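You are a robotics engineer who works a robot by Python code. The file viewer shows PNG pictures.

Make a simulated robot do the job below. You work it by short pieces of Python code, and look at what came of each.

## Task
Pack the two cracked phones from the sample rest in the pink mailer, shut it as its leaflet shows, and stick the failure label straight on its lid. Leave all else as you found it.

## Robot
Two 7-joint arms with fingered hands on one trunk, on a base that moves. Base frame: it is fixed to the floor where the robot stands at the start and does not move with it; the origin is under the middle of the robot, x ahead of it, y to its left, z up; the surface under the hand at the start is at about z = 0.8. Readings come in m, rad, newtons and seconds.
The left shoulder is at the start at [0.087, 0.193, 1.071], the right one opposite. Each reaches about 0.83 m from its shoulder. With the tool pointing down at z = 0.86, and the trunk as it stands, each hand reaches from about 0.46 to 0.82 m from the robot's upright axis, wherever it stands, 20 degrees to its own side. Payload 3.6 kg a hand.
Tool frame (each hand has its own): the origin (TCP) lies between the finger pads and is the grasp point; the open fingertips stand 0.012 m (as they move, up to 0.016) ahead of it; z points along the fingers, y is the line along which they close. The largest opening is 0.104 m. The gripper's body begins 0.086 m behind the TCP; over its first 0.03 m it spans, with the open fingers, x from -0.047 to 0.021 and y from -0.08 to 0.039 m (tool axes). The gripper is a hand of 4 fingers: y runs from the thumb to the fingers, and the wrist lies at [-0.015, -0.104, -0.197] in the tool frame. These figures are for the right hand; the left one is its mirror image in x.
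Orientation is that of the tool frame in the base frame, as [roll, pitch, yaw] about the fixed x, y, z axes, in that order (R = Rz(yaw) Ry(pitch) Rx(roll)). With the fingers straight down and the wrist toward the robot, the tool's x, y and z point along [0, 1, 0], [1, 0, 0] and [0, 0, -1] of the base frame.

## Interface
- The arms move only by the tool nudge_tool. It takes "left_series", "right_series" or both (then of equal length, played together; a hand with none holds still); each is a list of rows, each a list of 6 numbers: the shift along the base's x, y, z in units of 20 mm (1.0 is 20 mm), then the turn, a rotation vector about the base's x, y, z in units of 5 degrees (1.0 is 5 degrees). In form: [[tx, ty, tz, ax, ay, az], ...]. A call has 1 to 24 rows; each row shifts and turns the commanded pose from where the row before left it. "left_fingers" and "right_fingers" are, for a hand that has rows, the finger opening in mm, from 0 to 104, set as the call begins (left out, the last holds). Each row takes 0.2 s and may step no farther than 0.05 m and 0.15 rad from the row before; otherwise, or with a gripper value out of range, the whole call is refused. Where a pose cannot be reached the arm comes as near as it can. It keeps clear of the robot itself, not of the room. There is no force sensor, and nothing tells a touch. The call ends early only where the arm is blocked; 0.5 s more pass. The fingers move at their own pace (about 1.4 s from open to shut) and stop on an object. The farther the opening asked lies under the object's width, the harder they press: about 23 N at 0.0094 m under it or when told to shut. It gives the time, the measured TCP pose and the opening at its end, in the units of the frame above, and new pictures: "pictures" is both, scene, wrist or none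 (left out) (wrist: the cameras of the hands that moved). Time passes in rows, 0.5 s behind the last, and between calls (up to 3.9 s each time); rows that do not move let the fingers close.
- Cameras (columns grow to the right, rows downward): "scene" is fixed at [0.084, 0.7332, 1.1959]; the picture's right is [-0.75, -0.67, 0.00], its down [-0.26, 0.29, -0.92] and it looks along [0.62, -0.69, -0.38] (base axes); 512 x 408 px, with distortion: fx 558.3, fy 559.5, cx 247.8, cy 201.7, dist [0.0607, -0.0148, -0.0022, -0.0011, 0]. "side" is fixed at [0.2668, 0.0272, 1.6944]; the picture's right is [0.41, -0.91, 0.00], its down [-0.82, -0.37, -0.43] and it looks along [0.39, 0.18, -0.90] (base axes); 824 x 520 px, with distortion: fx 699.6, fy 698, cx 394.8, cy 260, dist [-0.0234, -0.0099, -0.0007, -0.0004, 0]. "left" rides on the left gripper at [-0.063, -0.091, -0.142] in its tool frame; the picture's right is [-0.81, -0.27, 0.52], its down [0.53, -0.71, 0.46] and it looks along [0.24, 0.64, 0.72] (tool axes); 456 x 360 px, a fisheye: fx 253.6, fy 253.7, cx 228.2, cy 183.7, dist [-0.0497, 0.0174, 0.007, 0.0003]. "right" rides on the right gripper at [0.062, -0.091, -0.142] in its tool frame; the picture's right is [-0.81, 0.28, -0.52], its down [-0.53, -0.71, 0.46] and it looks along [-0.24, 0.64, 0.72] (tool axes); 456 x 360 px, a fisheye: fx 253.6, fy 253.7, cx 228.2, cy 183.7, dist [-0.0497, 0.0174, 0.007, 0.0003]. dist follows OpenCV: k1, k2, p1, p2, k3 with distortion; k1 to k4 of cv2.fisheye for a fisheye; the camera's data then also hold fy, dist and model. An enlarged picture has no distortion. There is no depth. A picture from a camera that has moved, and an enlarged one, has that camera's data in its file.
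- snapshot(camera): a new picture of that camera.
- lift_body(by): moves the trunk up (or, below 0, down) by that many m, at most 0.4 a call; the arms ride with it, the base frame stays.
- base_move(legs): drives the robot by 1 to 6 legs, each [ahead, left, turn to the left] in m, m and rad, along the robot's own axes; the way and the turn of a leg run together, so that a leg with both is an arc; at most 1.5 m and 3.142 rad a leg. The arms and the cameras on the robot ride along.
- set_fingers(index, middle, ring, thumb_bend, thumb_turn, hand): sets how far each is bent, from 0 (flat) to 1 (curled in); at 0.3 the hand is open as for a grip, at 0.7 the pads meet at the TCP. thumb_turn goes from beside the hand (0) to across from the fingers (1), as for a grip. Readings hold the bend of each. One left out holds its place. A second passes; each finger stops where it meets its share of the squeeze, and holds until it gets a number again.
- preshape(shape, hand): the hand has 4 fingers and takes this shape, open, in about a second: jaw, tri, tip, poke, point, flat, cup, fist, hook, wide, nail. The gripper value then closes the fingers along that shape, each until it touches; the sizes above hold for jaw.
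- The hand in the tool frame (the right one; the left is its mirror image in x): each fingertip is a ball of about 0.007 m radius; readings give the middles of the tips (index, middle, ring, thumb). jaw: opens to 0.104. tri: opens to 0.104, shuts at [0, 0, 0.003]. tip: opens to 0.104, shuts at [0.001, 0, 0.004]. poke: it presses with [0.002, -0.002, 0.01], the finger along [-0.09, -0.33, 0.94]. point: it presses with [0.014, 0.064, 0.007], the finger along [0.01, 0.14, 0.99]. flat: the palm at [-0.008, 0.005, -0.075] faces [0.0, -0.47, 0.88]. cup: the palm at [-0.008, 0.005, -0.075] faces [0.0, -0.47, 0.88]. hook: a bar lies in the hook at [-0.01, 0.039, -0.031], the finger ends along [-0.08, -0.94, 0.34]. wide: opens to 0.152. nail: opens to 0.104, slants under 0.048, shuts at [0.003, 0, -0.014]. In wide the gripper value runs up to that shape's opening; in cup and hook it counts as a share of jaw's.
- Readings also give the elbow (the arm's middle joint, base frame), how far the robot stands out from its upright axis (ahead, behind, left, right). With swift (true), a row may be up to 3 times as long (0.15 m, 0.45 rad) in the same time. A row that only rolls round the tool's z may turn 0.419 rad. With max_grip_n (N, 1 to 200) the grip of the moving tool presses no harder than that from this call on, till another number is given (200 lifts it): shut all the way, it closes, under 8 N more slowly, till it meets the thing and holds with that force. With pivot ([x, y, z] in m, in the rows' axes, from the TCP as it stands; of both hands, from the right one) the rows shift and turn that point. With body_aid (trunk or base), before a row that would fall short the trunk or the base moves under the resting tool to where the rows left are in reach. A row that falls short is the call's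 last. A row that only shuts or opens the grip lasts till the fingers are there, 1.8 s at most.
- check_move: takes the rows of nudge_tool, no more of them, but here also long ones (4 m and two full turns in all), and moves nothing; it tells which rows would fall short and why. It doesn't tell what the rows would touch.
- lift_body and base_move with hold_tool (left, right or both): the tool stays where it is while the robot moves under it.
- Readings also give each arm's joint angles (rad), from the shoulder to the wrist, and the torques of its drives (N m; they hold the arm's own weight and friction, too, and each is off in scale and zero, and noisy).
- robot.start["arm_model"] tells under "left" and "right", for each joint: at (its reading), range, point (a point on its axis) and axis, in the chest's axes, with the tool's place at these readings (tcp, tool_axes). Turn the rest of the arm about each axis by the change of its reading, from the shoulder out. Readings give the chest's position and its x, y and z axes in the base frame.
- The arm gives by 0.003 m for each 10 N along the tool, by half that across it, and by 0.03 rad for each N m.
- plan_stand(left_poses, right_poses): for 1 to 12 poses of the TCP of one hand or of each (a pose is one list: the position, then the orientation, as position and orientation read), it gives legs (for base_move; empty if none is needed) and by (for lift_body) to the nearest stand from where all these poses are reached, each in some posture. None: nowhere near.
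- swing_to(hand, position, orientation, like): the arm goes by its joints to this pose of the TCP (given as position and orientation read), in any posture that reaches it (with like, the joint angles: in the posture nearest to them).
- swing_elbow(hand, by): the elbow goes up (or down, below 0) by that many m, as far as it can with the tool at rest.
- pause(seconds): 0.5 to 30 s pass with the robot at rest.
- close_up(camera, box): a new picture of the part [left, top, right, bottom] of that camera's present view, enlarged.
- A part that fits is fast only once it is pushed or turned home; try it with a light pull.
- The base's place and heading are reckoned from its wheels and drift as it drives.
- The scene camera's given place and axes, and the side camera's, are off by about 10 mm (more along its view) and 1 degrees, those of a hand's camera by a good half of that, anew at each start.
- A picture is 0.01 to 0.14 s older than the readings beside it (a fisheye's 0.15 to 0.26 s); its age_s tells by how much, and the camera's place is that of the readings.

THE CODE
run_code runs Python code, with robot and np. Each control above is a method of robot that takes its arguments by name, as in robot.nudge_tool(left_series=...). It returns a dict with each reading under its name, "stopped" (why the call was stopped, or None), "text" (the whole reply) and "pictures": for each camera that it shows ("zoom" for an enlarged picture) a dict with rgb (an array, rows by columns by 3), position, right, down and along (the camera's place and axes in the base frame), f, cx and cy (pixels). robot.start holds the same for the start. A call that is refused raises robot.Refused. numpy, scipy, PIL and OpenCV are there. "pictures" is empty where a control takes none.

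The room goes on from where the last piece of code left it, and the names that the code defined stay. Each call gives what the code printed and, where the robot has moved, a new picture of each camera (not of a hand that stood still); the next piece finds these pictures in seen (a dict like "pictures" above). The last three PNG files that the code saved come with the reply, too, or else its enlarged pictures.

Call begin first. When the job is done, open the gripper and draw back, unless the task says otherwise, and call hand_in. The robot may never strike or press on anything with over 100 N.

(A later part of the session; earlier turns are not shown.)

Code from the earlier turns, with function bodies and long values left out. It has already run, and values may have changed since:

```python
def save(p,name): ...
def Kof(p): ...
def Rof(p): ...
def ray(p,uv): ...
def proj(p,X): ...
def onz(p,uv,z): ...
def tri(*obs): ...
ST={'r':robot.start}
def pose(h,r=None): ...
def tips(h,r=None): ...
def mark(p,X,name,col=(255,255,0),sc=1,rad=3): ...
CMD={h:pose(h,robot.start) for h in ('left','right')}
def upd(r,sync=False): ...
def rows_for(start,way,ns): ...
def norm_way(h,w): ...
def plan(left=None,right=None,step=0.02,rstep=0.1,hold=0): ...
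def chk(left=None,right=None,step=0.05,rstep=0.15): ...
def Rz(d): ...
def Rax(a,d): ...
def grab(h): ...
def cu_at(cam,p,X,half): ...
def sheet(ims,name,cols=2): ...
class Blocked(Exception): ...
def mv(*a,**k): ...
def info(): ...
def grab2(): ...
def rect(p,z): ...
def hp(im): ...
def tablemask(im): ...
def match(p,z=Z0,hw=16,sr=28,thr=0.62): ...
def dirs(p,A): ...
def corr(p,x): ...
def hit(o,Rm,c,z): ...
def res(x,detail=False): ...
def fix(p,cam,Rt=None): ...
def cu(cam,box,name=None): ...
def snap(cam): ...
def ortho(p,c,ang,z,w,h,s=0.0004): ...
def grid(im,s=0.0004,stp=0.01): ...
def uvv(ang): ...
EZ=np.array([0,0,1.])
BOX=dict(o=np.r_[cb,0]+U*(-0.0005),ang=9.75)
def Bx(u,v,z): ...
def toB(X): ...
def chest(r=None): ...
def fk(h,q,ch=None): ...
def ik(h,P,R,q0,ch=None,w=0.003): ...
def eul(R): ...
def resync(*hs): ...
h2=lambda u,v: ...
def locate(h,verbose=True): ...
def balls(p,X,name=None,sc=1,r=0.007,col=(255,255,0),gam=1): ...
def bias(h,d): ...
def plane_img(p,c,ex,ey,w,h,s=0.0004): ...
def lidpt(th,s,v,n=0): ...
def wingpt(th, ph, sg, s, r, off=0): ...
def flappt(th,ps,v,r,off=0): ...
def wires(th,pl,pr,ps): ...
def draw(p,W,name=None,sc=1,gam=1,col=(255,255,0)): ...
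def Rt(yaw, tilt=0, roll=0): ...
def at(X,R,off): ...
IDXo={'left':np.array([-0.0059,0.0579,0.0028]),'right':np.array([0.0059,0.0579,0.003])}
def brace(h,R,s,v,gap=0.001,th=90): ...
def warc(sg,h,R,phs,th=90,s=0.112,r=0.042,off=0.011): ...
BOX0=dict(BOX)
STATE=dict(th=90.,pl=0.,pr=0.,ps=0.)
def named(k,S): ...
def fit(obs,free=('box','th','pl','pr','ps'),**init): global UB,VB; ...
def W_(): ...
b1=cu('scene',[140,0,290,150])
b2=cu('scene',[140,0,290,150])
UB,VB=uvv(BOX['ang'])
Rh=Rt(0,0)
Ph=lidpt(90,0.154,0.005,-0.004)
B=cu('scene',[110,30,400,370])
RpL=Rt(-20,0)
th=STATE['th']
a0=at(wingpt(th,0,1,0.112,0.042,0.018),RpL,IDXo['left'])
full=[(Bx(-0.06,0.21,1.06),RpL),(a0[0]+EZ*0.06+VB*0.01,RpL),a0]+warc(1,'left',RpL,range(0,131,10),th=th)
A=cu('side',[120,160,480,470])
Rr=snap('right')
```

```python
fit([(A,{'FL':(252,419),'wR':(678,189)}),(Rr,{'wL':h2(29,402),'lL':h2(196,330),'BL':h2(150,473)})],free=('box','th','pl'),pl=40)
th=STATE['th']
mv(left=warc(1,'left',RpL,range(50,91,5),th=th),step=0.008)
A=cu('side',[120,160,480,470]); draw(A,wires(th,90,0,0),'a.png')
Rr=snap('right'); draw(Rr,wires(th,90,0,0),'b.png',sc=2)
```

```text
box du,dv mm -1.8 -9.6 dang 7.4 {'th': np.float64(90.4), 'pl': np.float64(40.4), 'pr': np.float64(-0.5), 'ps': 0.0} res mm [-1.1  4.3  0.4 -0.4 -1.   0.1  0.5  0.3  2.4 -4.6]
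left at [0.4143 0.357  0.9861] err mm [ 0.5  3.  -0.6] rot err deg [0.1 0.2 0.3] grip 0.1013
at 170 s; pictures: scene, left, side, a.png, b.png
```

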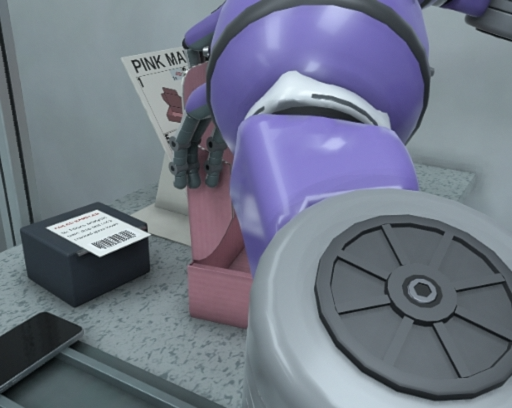

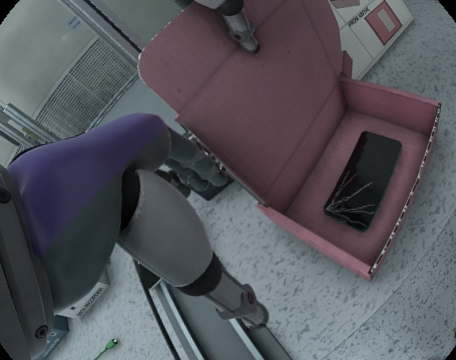

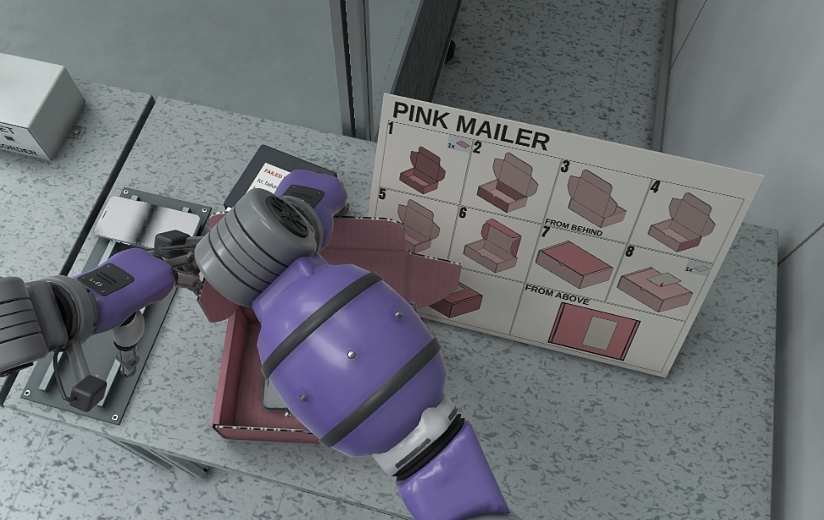

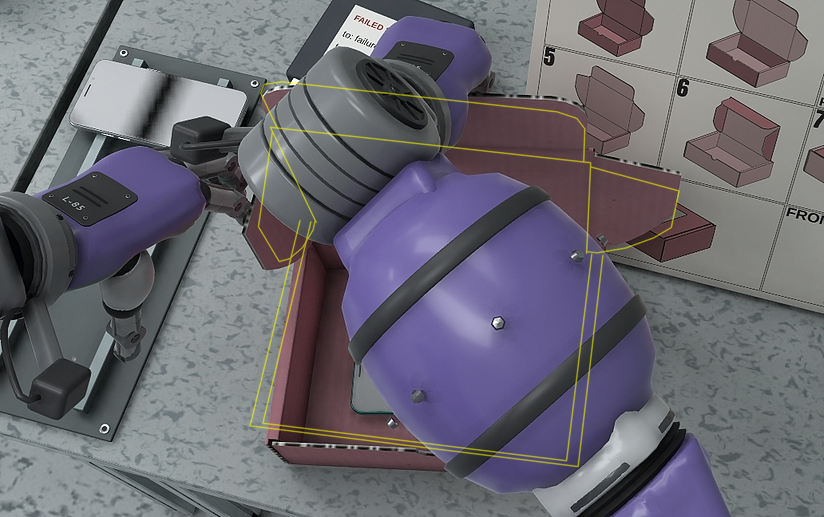

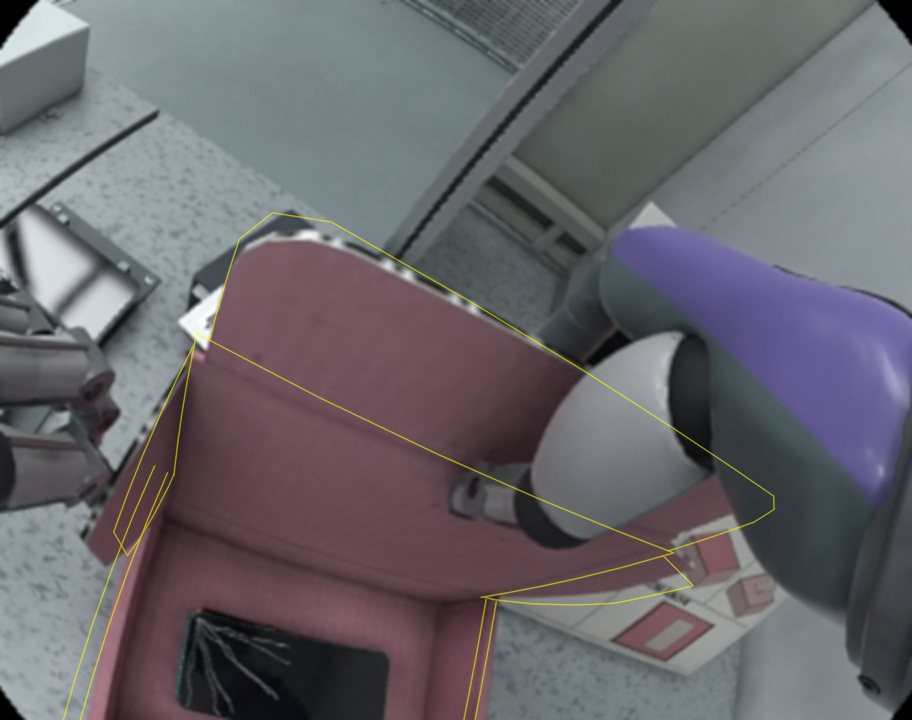

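```python
Ll=snap('left')
fit([(A,{'FL':(266,442),'wR':(681,174),'lR':(594,150)}),(Rr,{'wL':h2(84,538),'lL':h2(191,350),'BL':h2(147,500)}),(Ll,{'FL':(371,274),'FR':(441,105),'BL':(257,207)})],free=('box','th','pl'),pl=80)
th=STATE['th']; print(toB(tips('left')),toB(tips('right')))
RpL2=Rt(-15,0)
way=warc(1,'left',RpL2,range(90,126,5),th=th); print(chk(left=way))
mv(left=way,step=0.008)
A=cu('side',[120,160,480,470]); draw(A,wires(th,125,0,0),'a.png')
Rr=snap('right'); draw(Rr,wires(th,125,0,0),'b.png',sc=2)
Ll=snap('left'); draw(Ll,wires(th,125,0,0),'c.png',sc=2)
```

```text
box du,dv mm -5.5 -18.1 dang 11.6 {'th': np.float64(92.6), 'pl': np.float64(77.6), 'pr': np.float64(-0.5), 'ps': 0.0} res mm [-0.3  2.6  0.6 -0.7 -0.  -0.2 -0.4  0.5  0.5  0.4  1.2 -7.2 -0.9  2.3  0.7 -2.5 -0.2  0.4]
[[ 0.0485  0.1258  0.981 ]
 [ 0.0638  0.1367  0.9819]
 [ 0.0723  0.1509  0.9853]
 [-0.0459  0.1835  0.9839]] [[ 0.0937  0.0089  1.0208]
 [ 0.0928 -0.0054  1.0177]
 [ 0.0933 -0.0222  1.0198]
 [ 0.0814  0.0065  1.0179]]
every row is in reach
left fingertips at the last pose, as now bent (base frame): [[0.472, 0.31, 0.983], [0.478, 0.327, 0.984], [0.476, 0.344, 0.987], [0.361, 0.304, 0.986]]
left at [0.4211 0.3095 0.9869] err mm [-0.1  0.3 -1.7] rot err deg [ 0.2  0.1 -0. ] grip 0.1015
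at 173 s; pictures: scene, left, side, a.png, b.png, c.png
```

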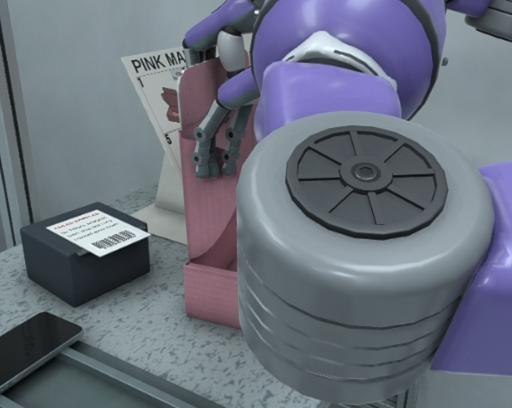

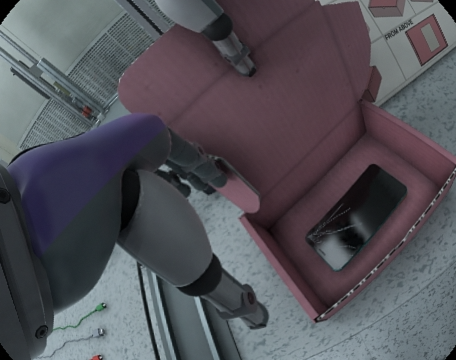

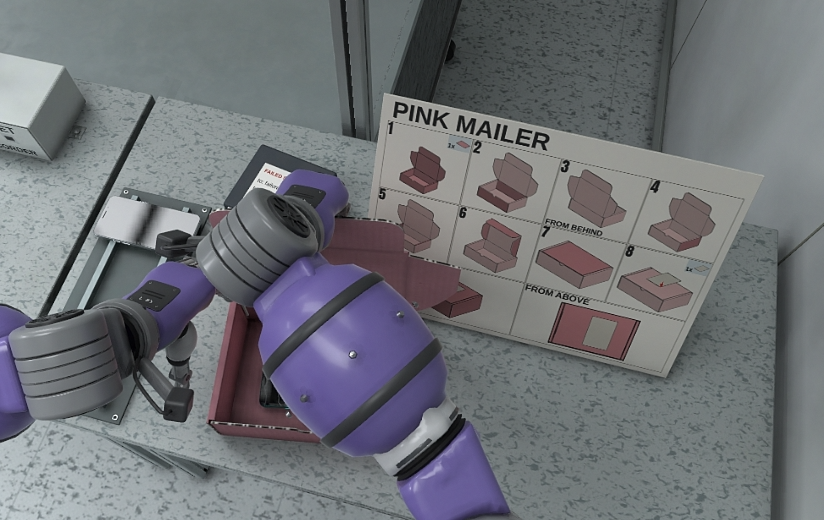

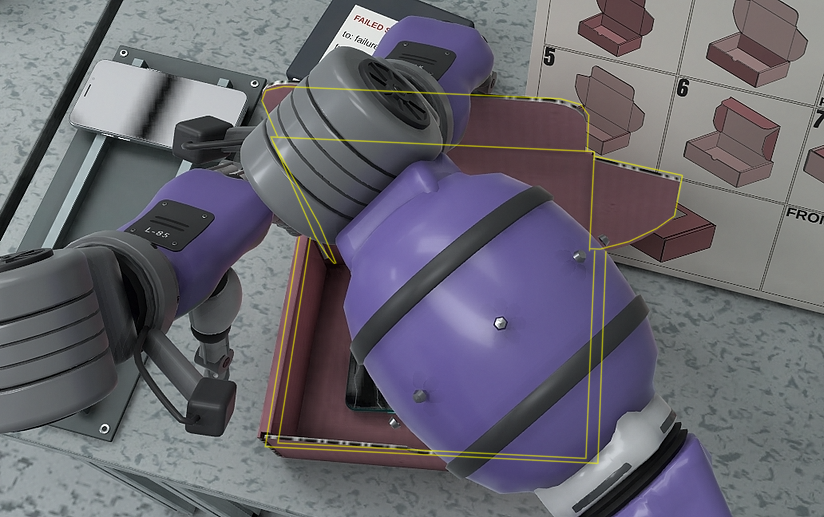

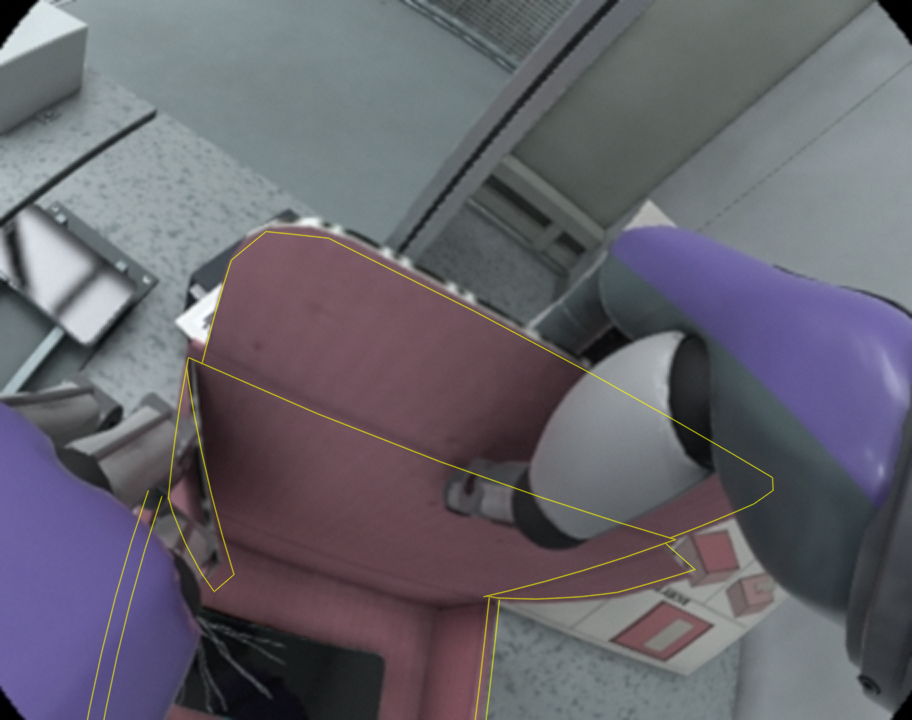

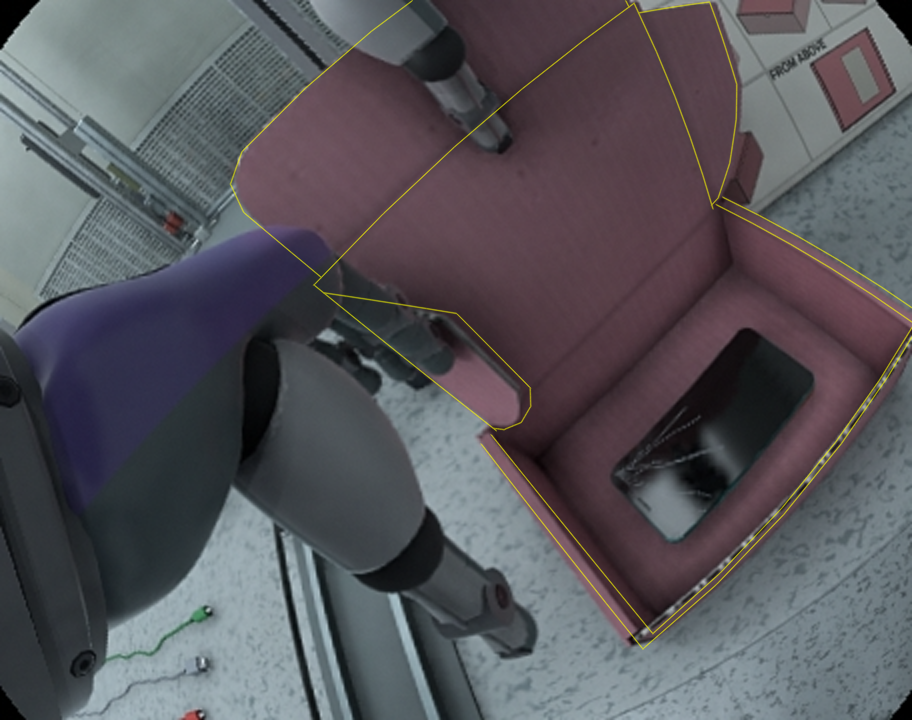

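```python
mv(left=warc(1,'left',RpL2,[115,105,95,85,75],th=th,off=0.014)+warc(1,'left',RpL2,[70],th=th,off=0.025),step=0.01,hold=3)
Rr=snap('right'); draw(Rr,wires(th,90,0,0),'b.png',sc=2)
Ll=snap('left'); draw(Ll,wires(th,90,0,0),'c.png',sc=2)
```

```text
left at [0.4119 0.3606 0.9866] err mm [-0.2 -0.7 -1.2] rot err deg [ 0.2 -0.1 -0.2] grip 0.1028
at 175 s; pictures: scene, left, side, b.png, c.png
```

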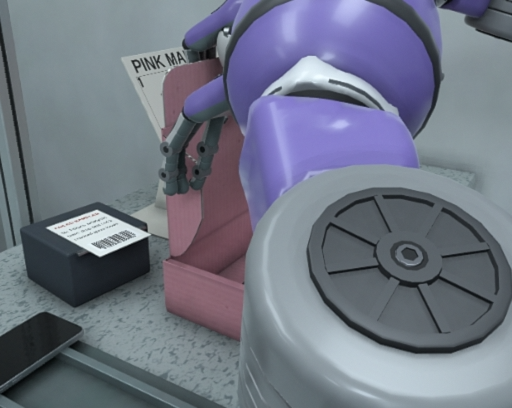

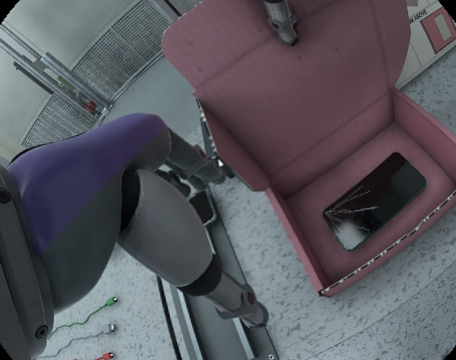

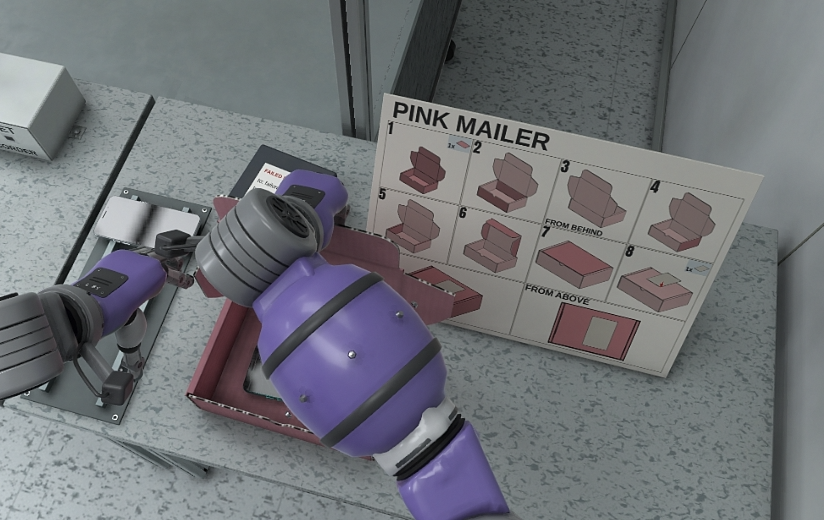

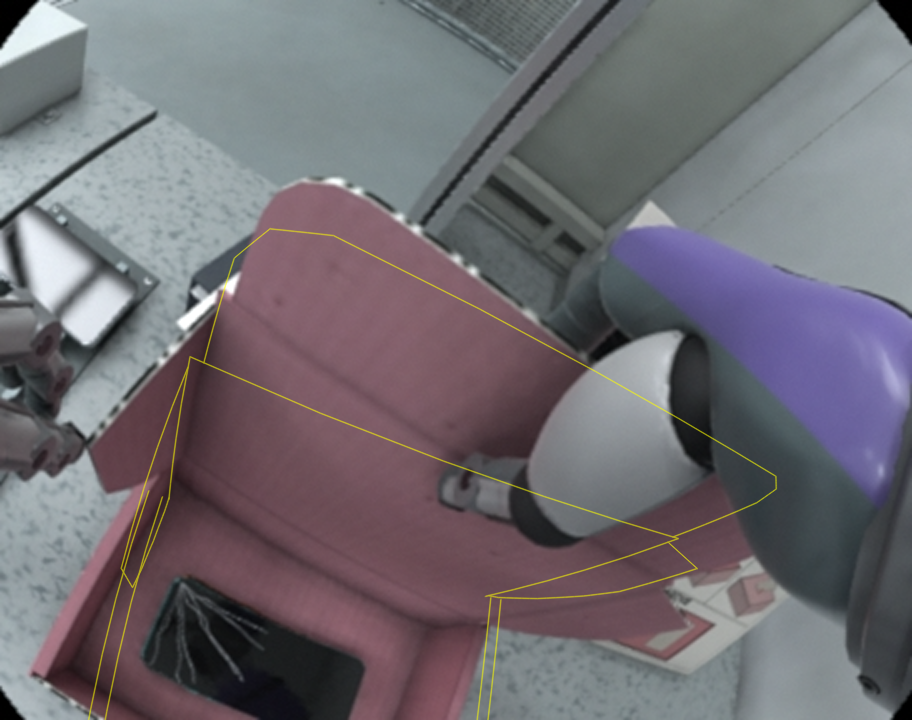

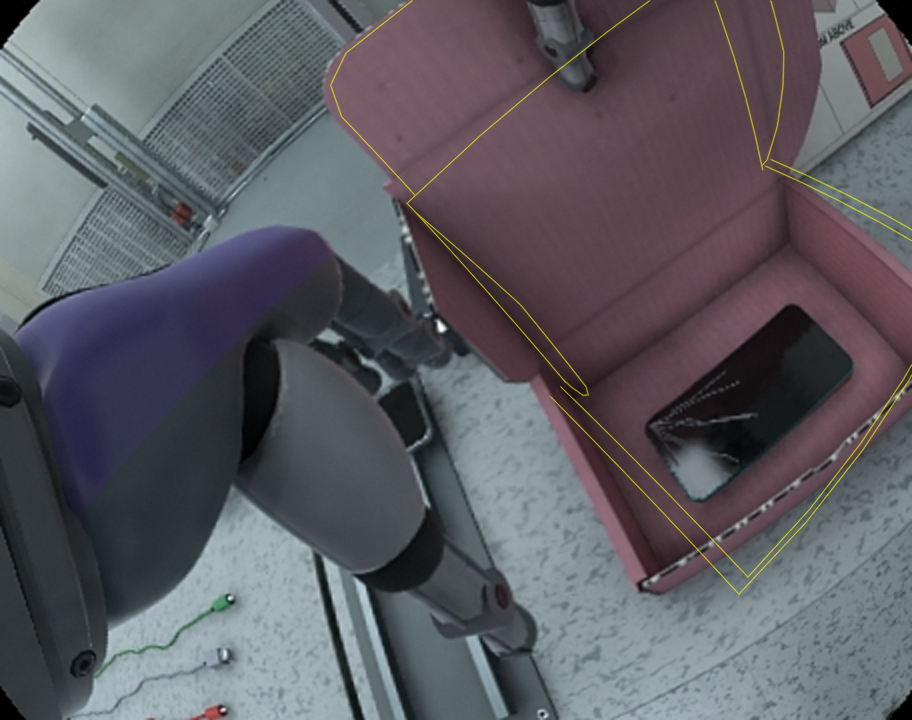

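```python
A=cu('side',[120,160,480,470])
fit([(Rr,{'wL':h2(87,444),'wLb':h2(107,491),'lL':h2(219,290),'FL':h2(30,673)}),(Ll,{'FL':h2(640,588),'wL':h2(437,309),'wLb':h2(505,381),'lL':h2(384,185)})],free=('box','th','pl'),pl=65)
print(toB(tips('left')))
draw(A,W_(),'a.png'); draw(Ll,W_(),'c.png',sc=2)
```

```text
box du,dv mm 0.5 3.6 dang -1.1 {'th': np.float64(90.4), 'pl': np.float64(80.8), 'pr': np.float64(-0.5), 'ps': 0.0} res mm [ 0.5  0.1 -0.3  0.3  1.8 -0.6  0.8  0.3 -1.3  0.1 -0.9  1.1  1.3  0.5 -0.2  0.1]
[[ 0.0197  0.1263  0.9821]
 [ 0.0244  0.1435  0.9828]
 [ 0.0257  0.1601  0.9862]
 [-0.0937  0.1368  0.9849]]
at 175 s; pictures: a.png, c.png
```

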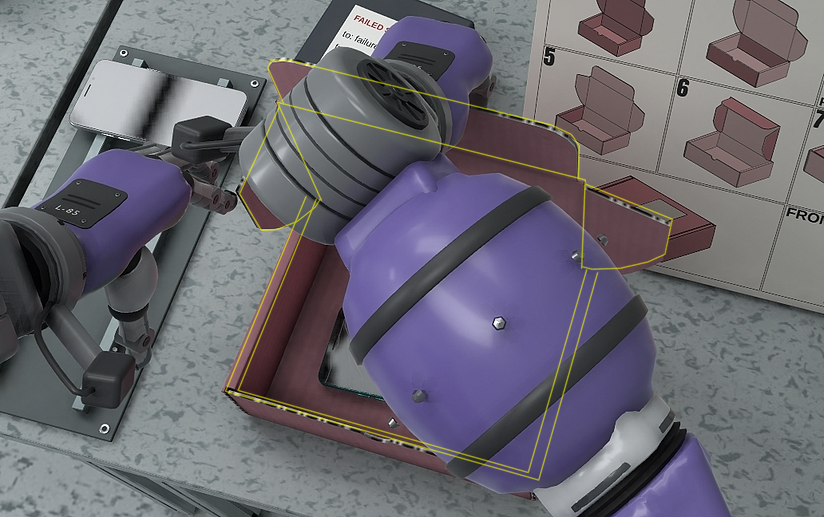

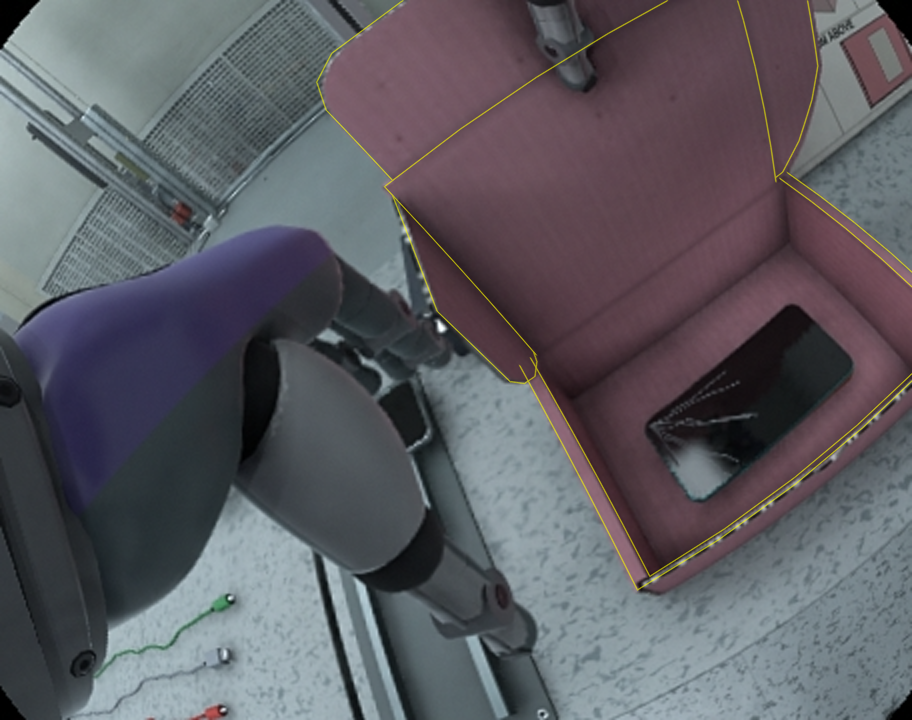

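```python
BOXrest=dict(BOX)
def setbox(du,dv,da):
    global UB,VB
    u0,v0=uvv(BOX0['ang']); BOX['o']=BOX0['o']+u0*du/1000+v0*dv/1000; BOX['ang']=BOX0['ang']+da; UB,VB=uvv(BOX['ang'])
def fold_path(sg,h,R,phis,rest,tw,th=91.5,r=0.042):
    out=[]
    for ph,k,off in phis:
        setbox(*(np.array(rest)*(1-k)+np.array(tw)*k)); out+=warc(sg,h,R,[ph],th=th,off=off,r=r)
    setbox(*rest); return out
rest=(0.5,3.6,-1.1); tw=(-4.5,-16.5,11.0)
setbox(*tw); RpL3=Rt(-12,0)
way=fold_path(1,'left',RpL3,[(78,0,0.016),(85,0,0.011),(95,0.3,0.011),(105,0.6,0.011),(115,0.9,0.011),(125,1,0.011),(130,1,0.011),(135,1,0.011)],rest,tw,th=92)
print(chk(left=way))
mv(left=way,step=0.008,hold=2)
L1=snap('left')
mv(left=way[::-1][1:]+[(way[0][0]+VB*0.012,RpL3)],step=0.01,hold=2)
Ll=snap('left'); Rr=snap('right')
sheet([balls(L1,[],sc=2),draw(Ll,wires(90.4,90,0,0),sc=2)],'a.png'); draw(Rr,wires(90.4,90,0,0),'b.png',sc=2)
```

```text
every row is in reach
left fingertips at the last pose, as now bent (base frame): [[0.477, 0.306, 0.983], [0.479, 0.324, 0.983], [0.477, 0.34, 0.986], [0.364, 0.295, 0.985]]
left at [0.4225 0.3025 0.987 ] err mm [-0.7 -0.4 -0.8] rot err deg [ 0.2  0.1 -0. ] grip 0.1027
left at [0.4357 0.3755 0.9859] err mm [ 0.7 -0.8 -1.9] rot err deg [ 0.2  0.1 -0.4] grip 0.1032
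at 183 s; pictures: scene, left, side, a.png, b.png
```

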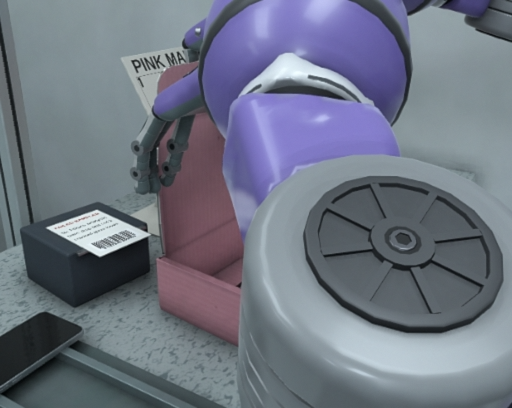

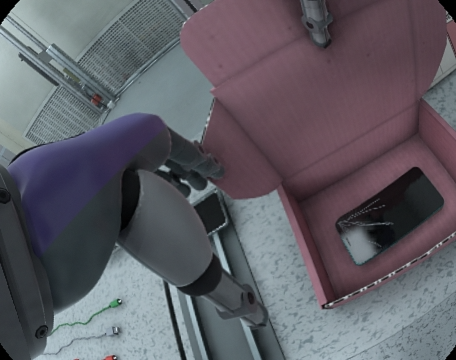

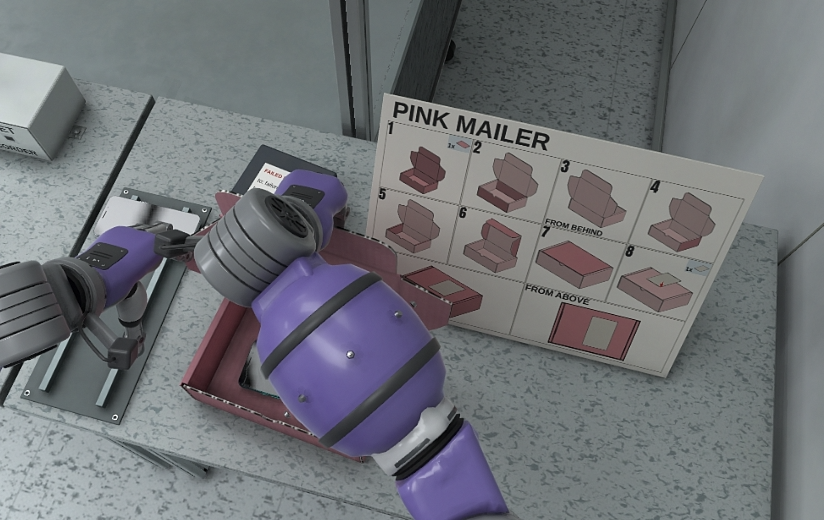

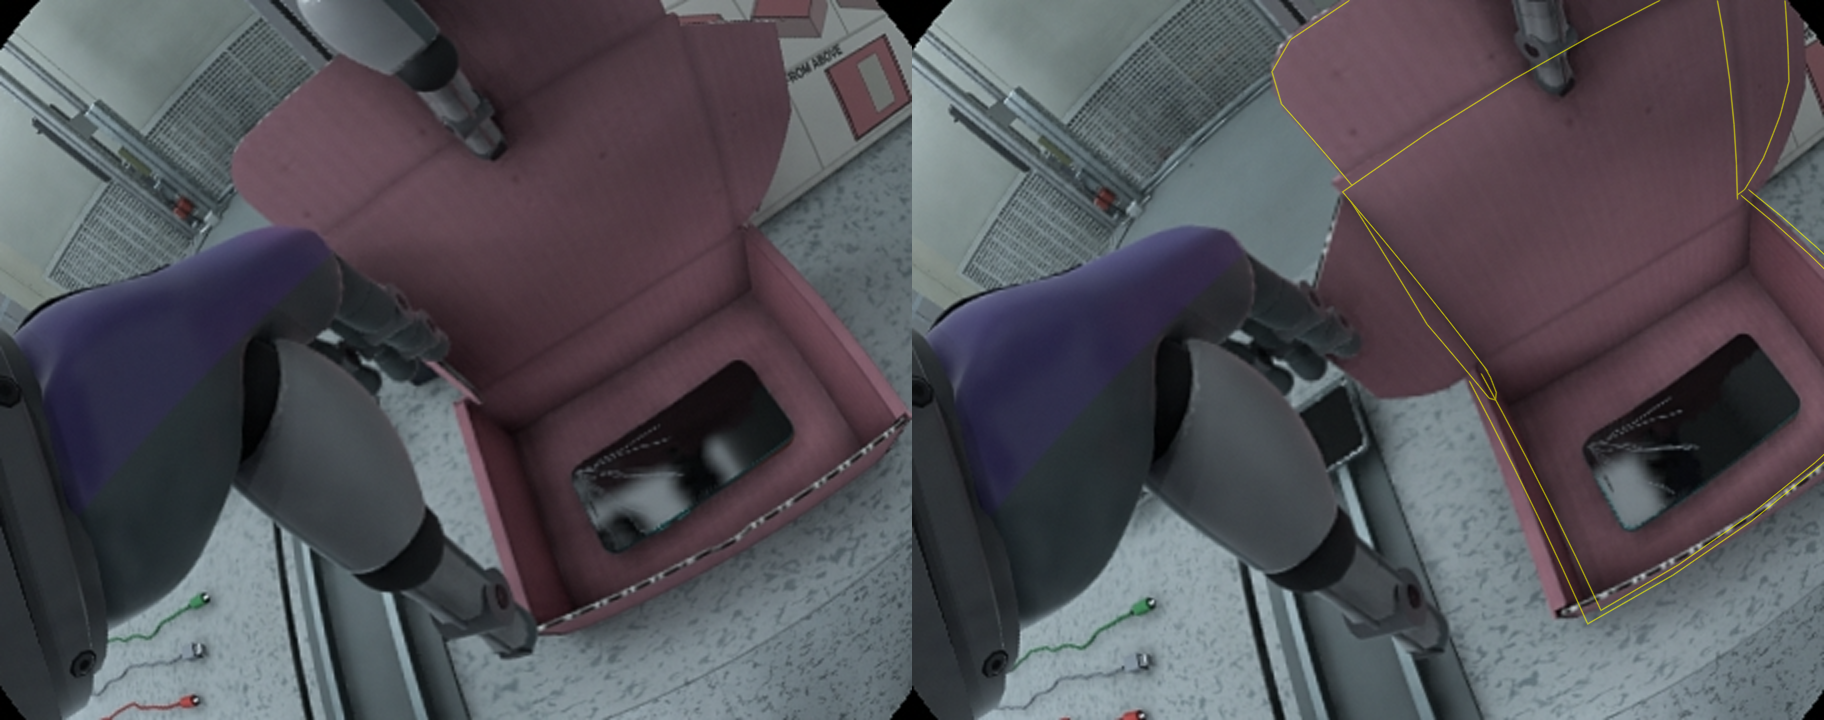

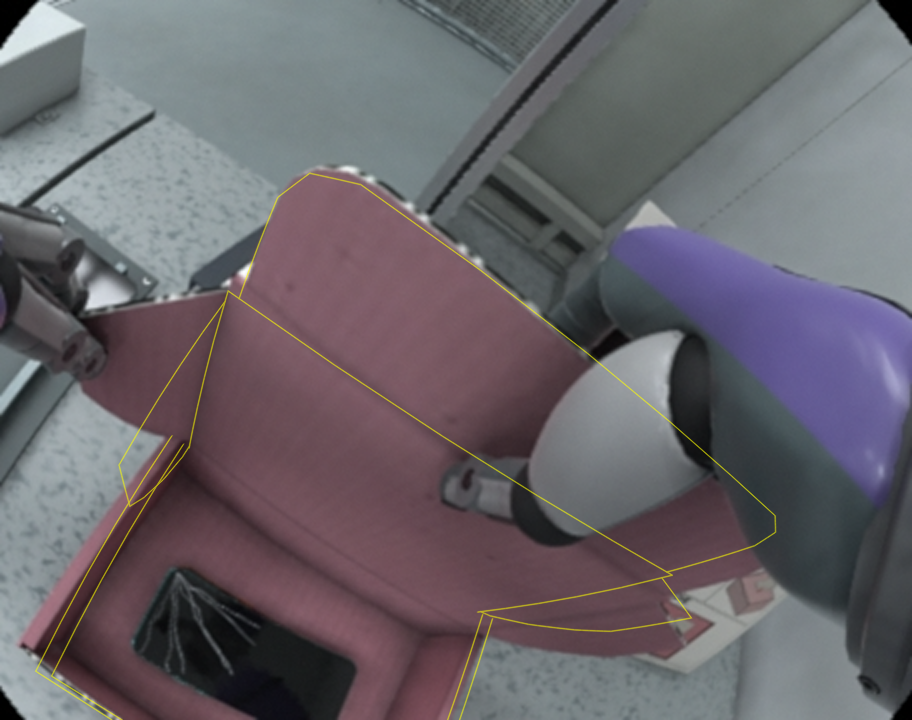

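```python
P=CMD['left'][0]
mv(left=[(P-UB*0.03+VB*0.008,None),(P-UB*0.035+VB*0.03+EZ*0.06,None)],step=0.008)
Ll=snap('left'); Rr=snap('right')
balls(Ll,[],'a.png',sc=2); balls(Rr,[],'b.png',sc=2)
```

```text
left at [0.3963 0.4001 1.0478] err mm [ 0.4 -0.6 -0. ] rot err deg [ 0.1  0.1 -0.1] grip 0.1011
at 186 s; pictures: scene, left, side, a.png, b.png
```

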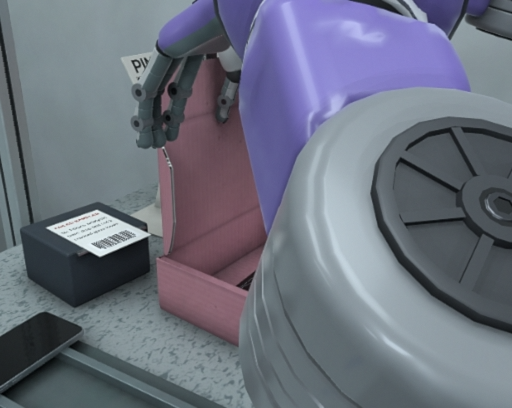

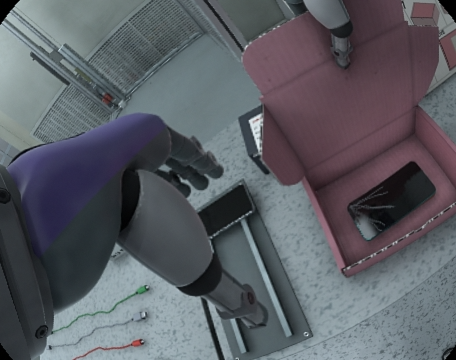

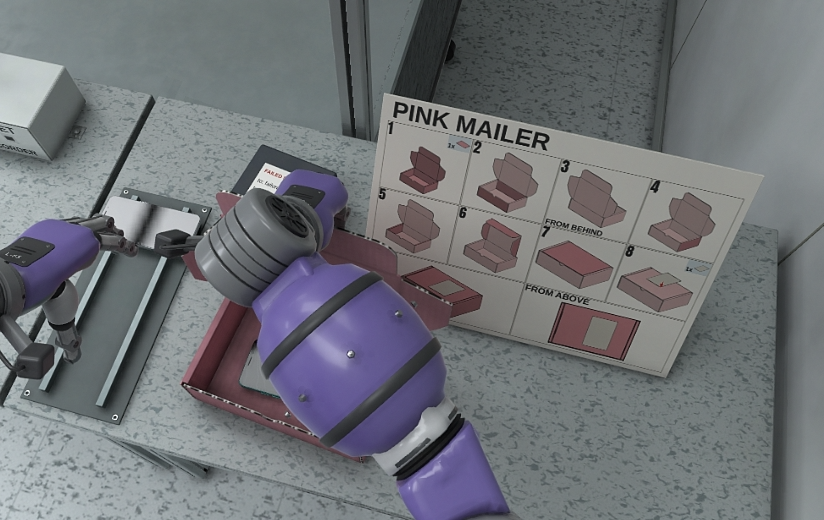

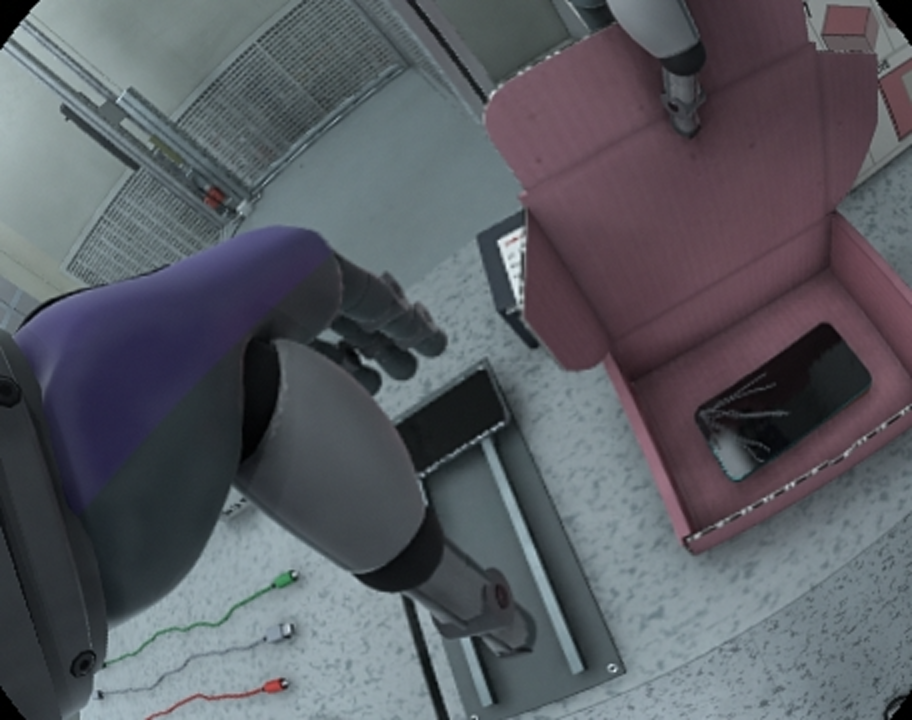

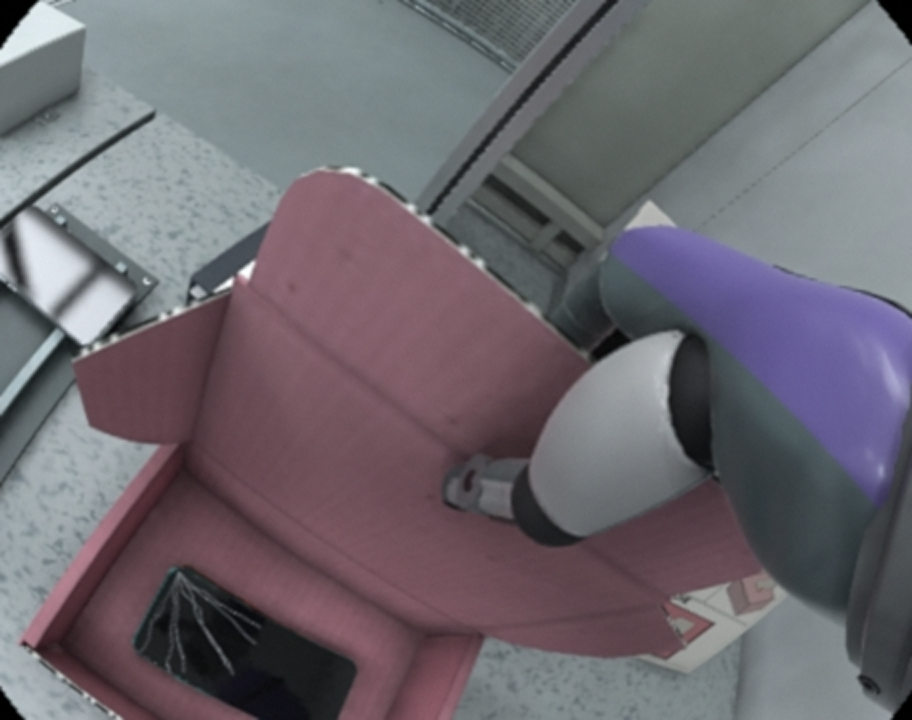

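```python
fit([(Rr,{'wL':h2(76,357),'wLb':h2(91,426),'lL':h2(236,278),'FL':h2(22,642)}),(Ll,{'FL':h2(686,547),'wL':h2(526,313),'wLb':h2(562,366),'lL':h2(521,194)})],free=('box','th','pl'),pl=62)
def rarc(sg,h,R,phs,th,r0=0.053,k=0.0080,off=0.011,s=0.112):
    o=np.array(ST['r'][h+'_fingertips'])[0]
    return [at(wingpt(th,ph,sg,s,r0-k*np.radians(ph),off),R,o) for ph in phs]
th=STATE['th']; RpL3=Rt(-8,0)
p0=rarc(1,'left',RpL3,[STATE['pl']-3],th,off=0.022)[0]
mv(left=[(p0[0]+EZ*0.06,RpL3),p0],step=0.012)
mv(left=rarc(1,'left',RpL3,range(60,101,5),th),step=0.008)
Ll=snap('left'); Rr=snap('right')
draw(Ll,wires(th,100,0,0),'a.png',sc=2); draw(Rr,wires(th,100,0,0),'b.png',sc=2)
```

```text
box du,dv mm -0.2 8.6 dang -6.2 {'th': np.float64(90.9), 'pl': np.float64(59.6), 'pr': np.float64(-0.5), 'ps': 0.0} res mm [-0.2  0.2  0.1 -0.3  3.1 -1.3 -0.4  1.1 -0.9 -2.  -1.4  0.9  3.3  2.9  0.5 -0.3]
left at [0.4521 0.3963 0.9838] err mm [ 0.4 -1.7 -0.6] rot err deg [ 0.3 -0.1 -0. ] grip 0.1011
left at [0.4398 0.3589 0.9845] err mm [ 0.4  0.9 -0.1] rot err deg [ 0.2 -0.   0.1] grip 0.1018
at 191 s; pictures: scene, left, side, a.png, b.png
```

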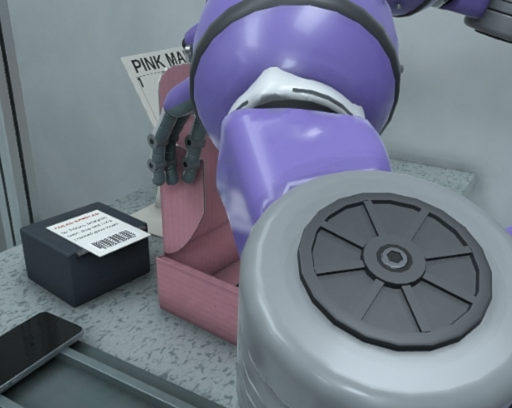

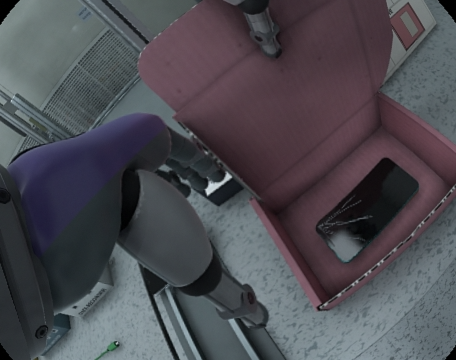

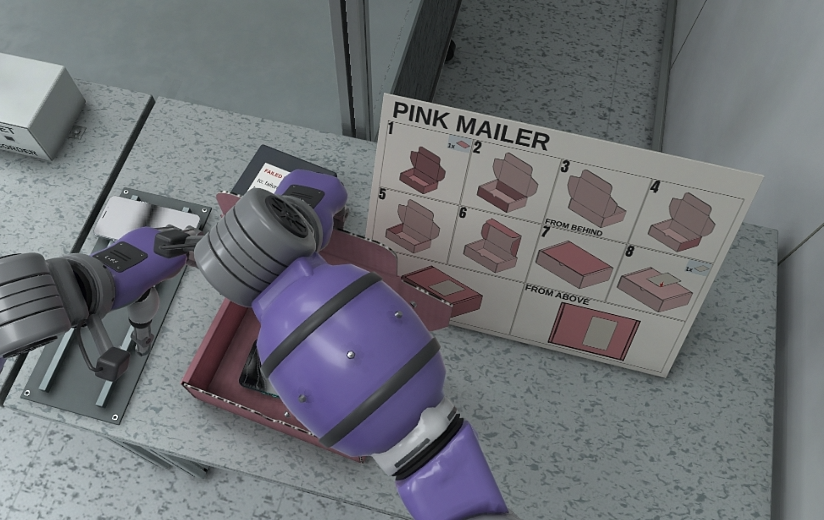

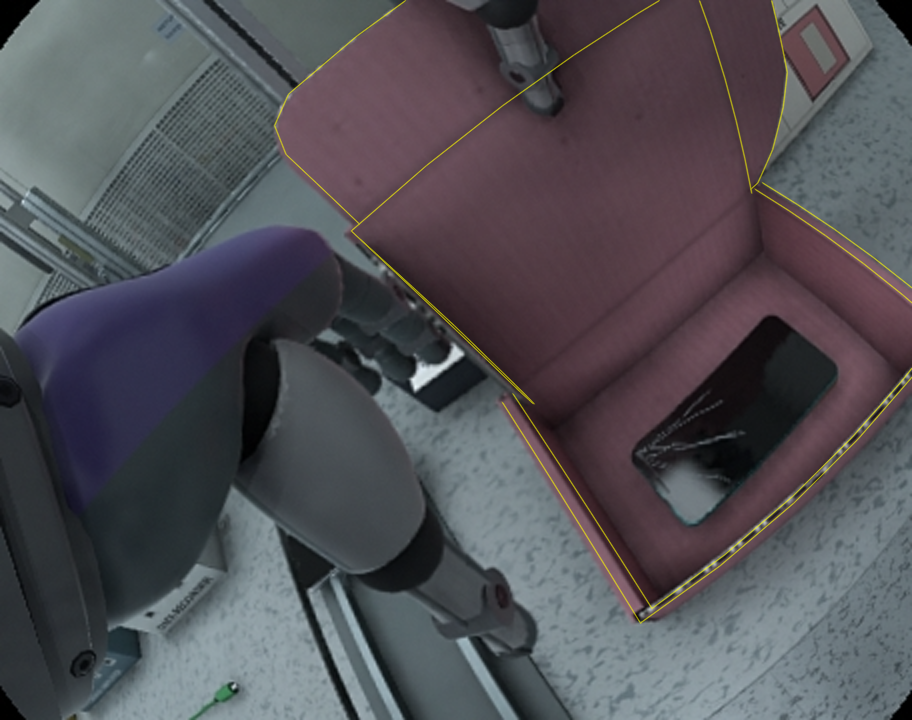

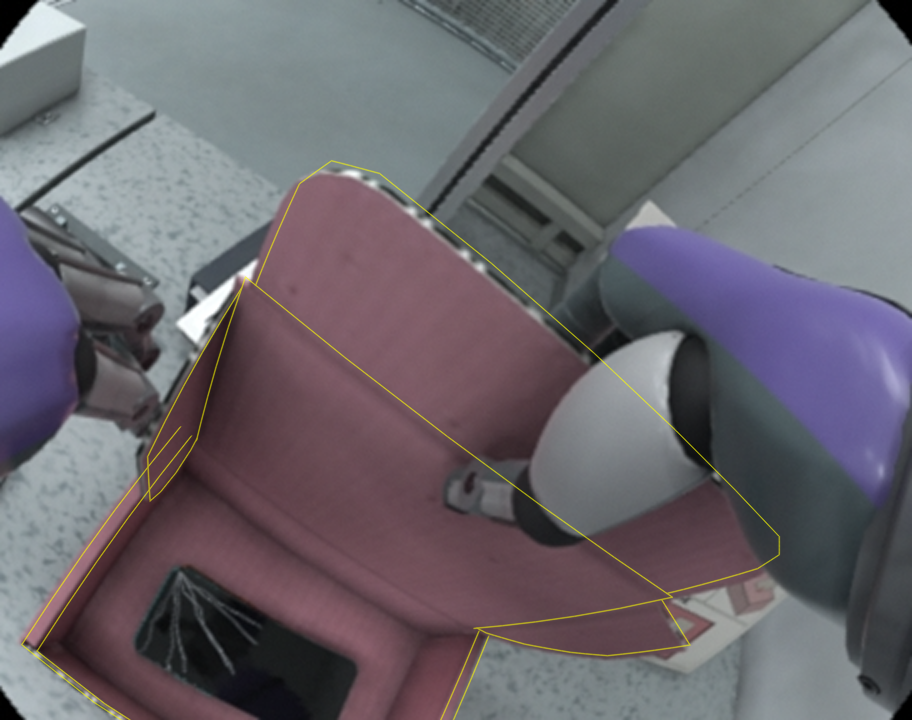

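```python
mv(left=rarc(1,'left',RpL3,[105,110,115,120,126],th),step=0.008,hold=2)
L1=snap('left')
mv(left=rarc(1,'left',RpL3,[115,100,85],th,off=0.013)+rarc(1,'left',RpL3,[80],th,off=0.03),step=0.01,hold=2)
Ll=snap('left'); Rr=snap('right')
sheet([draw(L1,wires(th,126,0,0),sc=2),draw(Ll,wires(th,90,0,0),sc=2)],'a.png'); draw(Rr,wires(th,90,0,0),'b.png',sc=2)
```

```text
left at [0.4544 0.3435 0.9855] err mm [ 1.4  0.8 -1.5] rot err deg [0.3 0.1 0.3] grip 0.1013
left at [0.4497 0.39   0.9869] err mm [ 0.9 -0.5 -0.2] rot err deg [0.2 0.  0.1] grip 0.1016
at 195 s; pictures: scene, left, side, a.png, b.png
```

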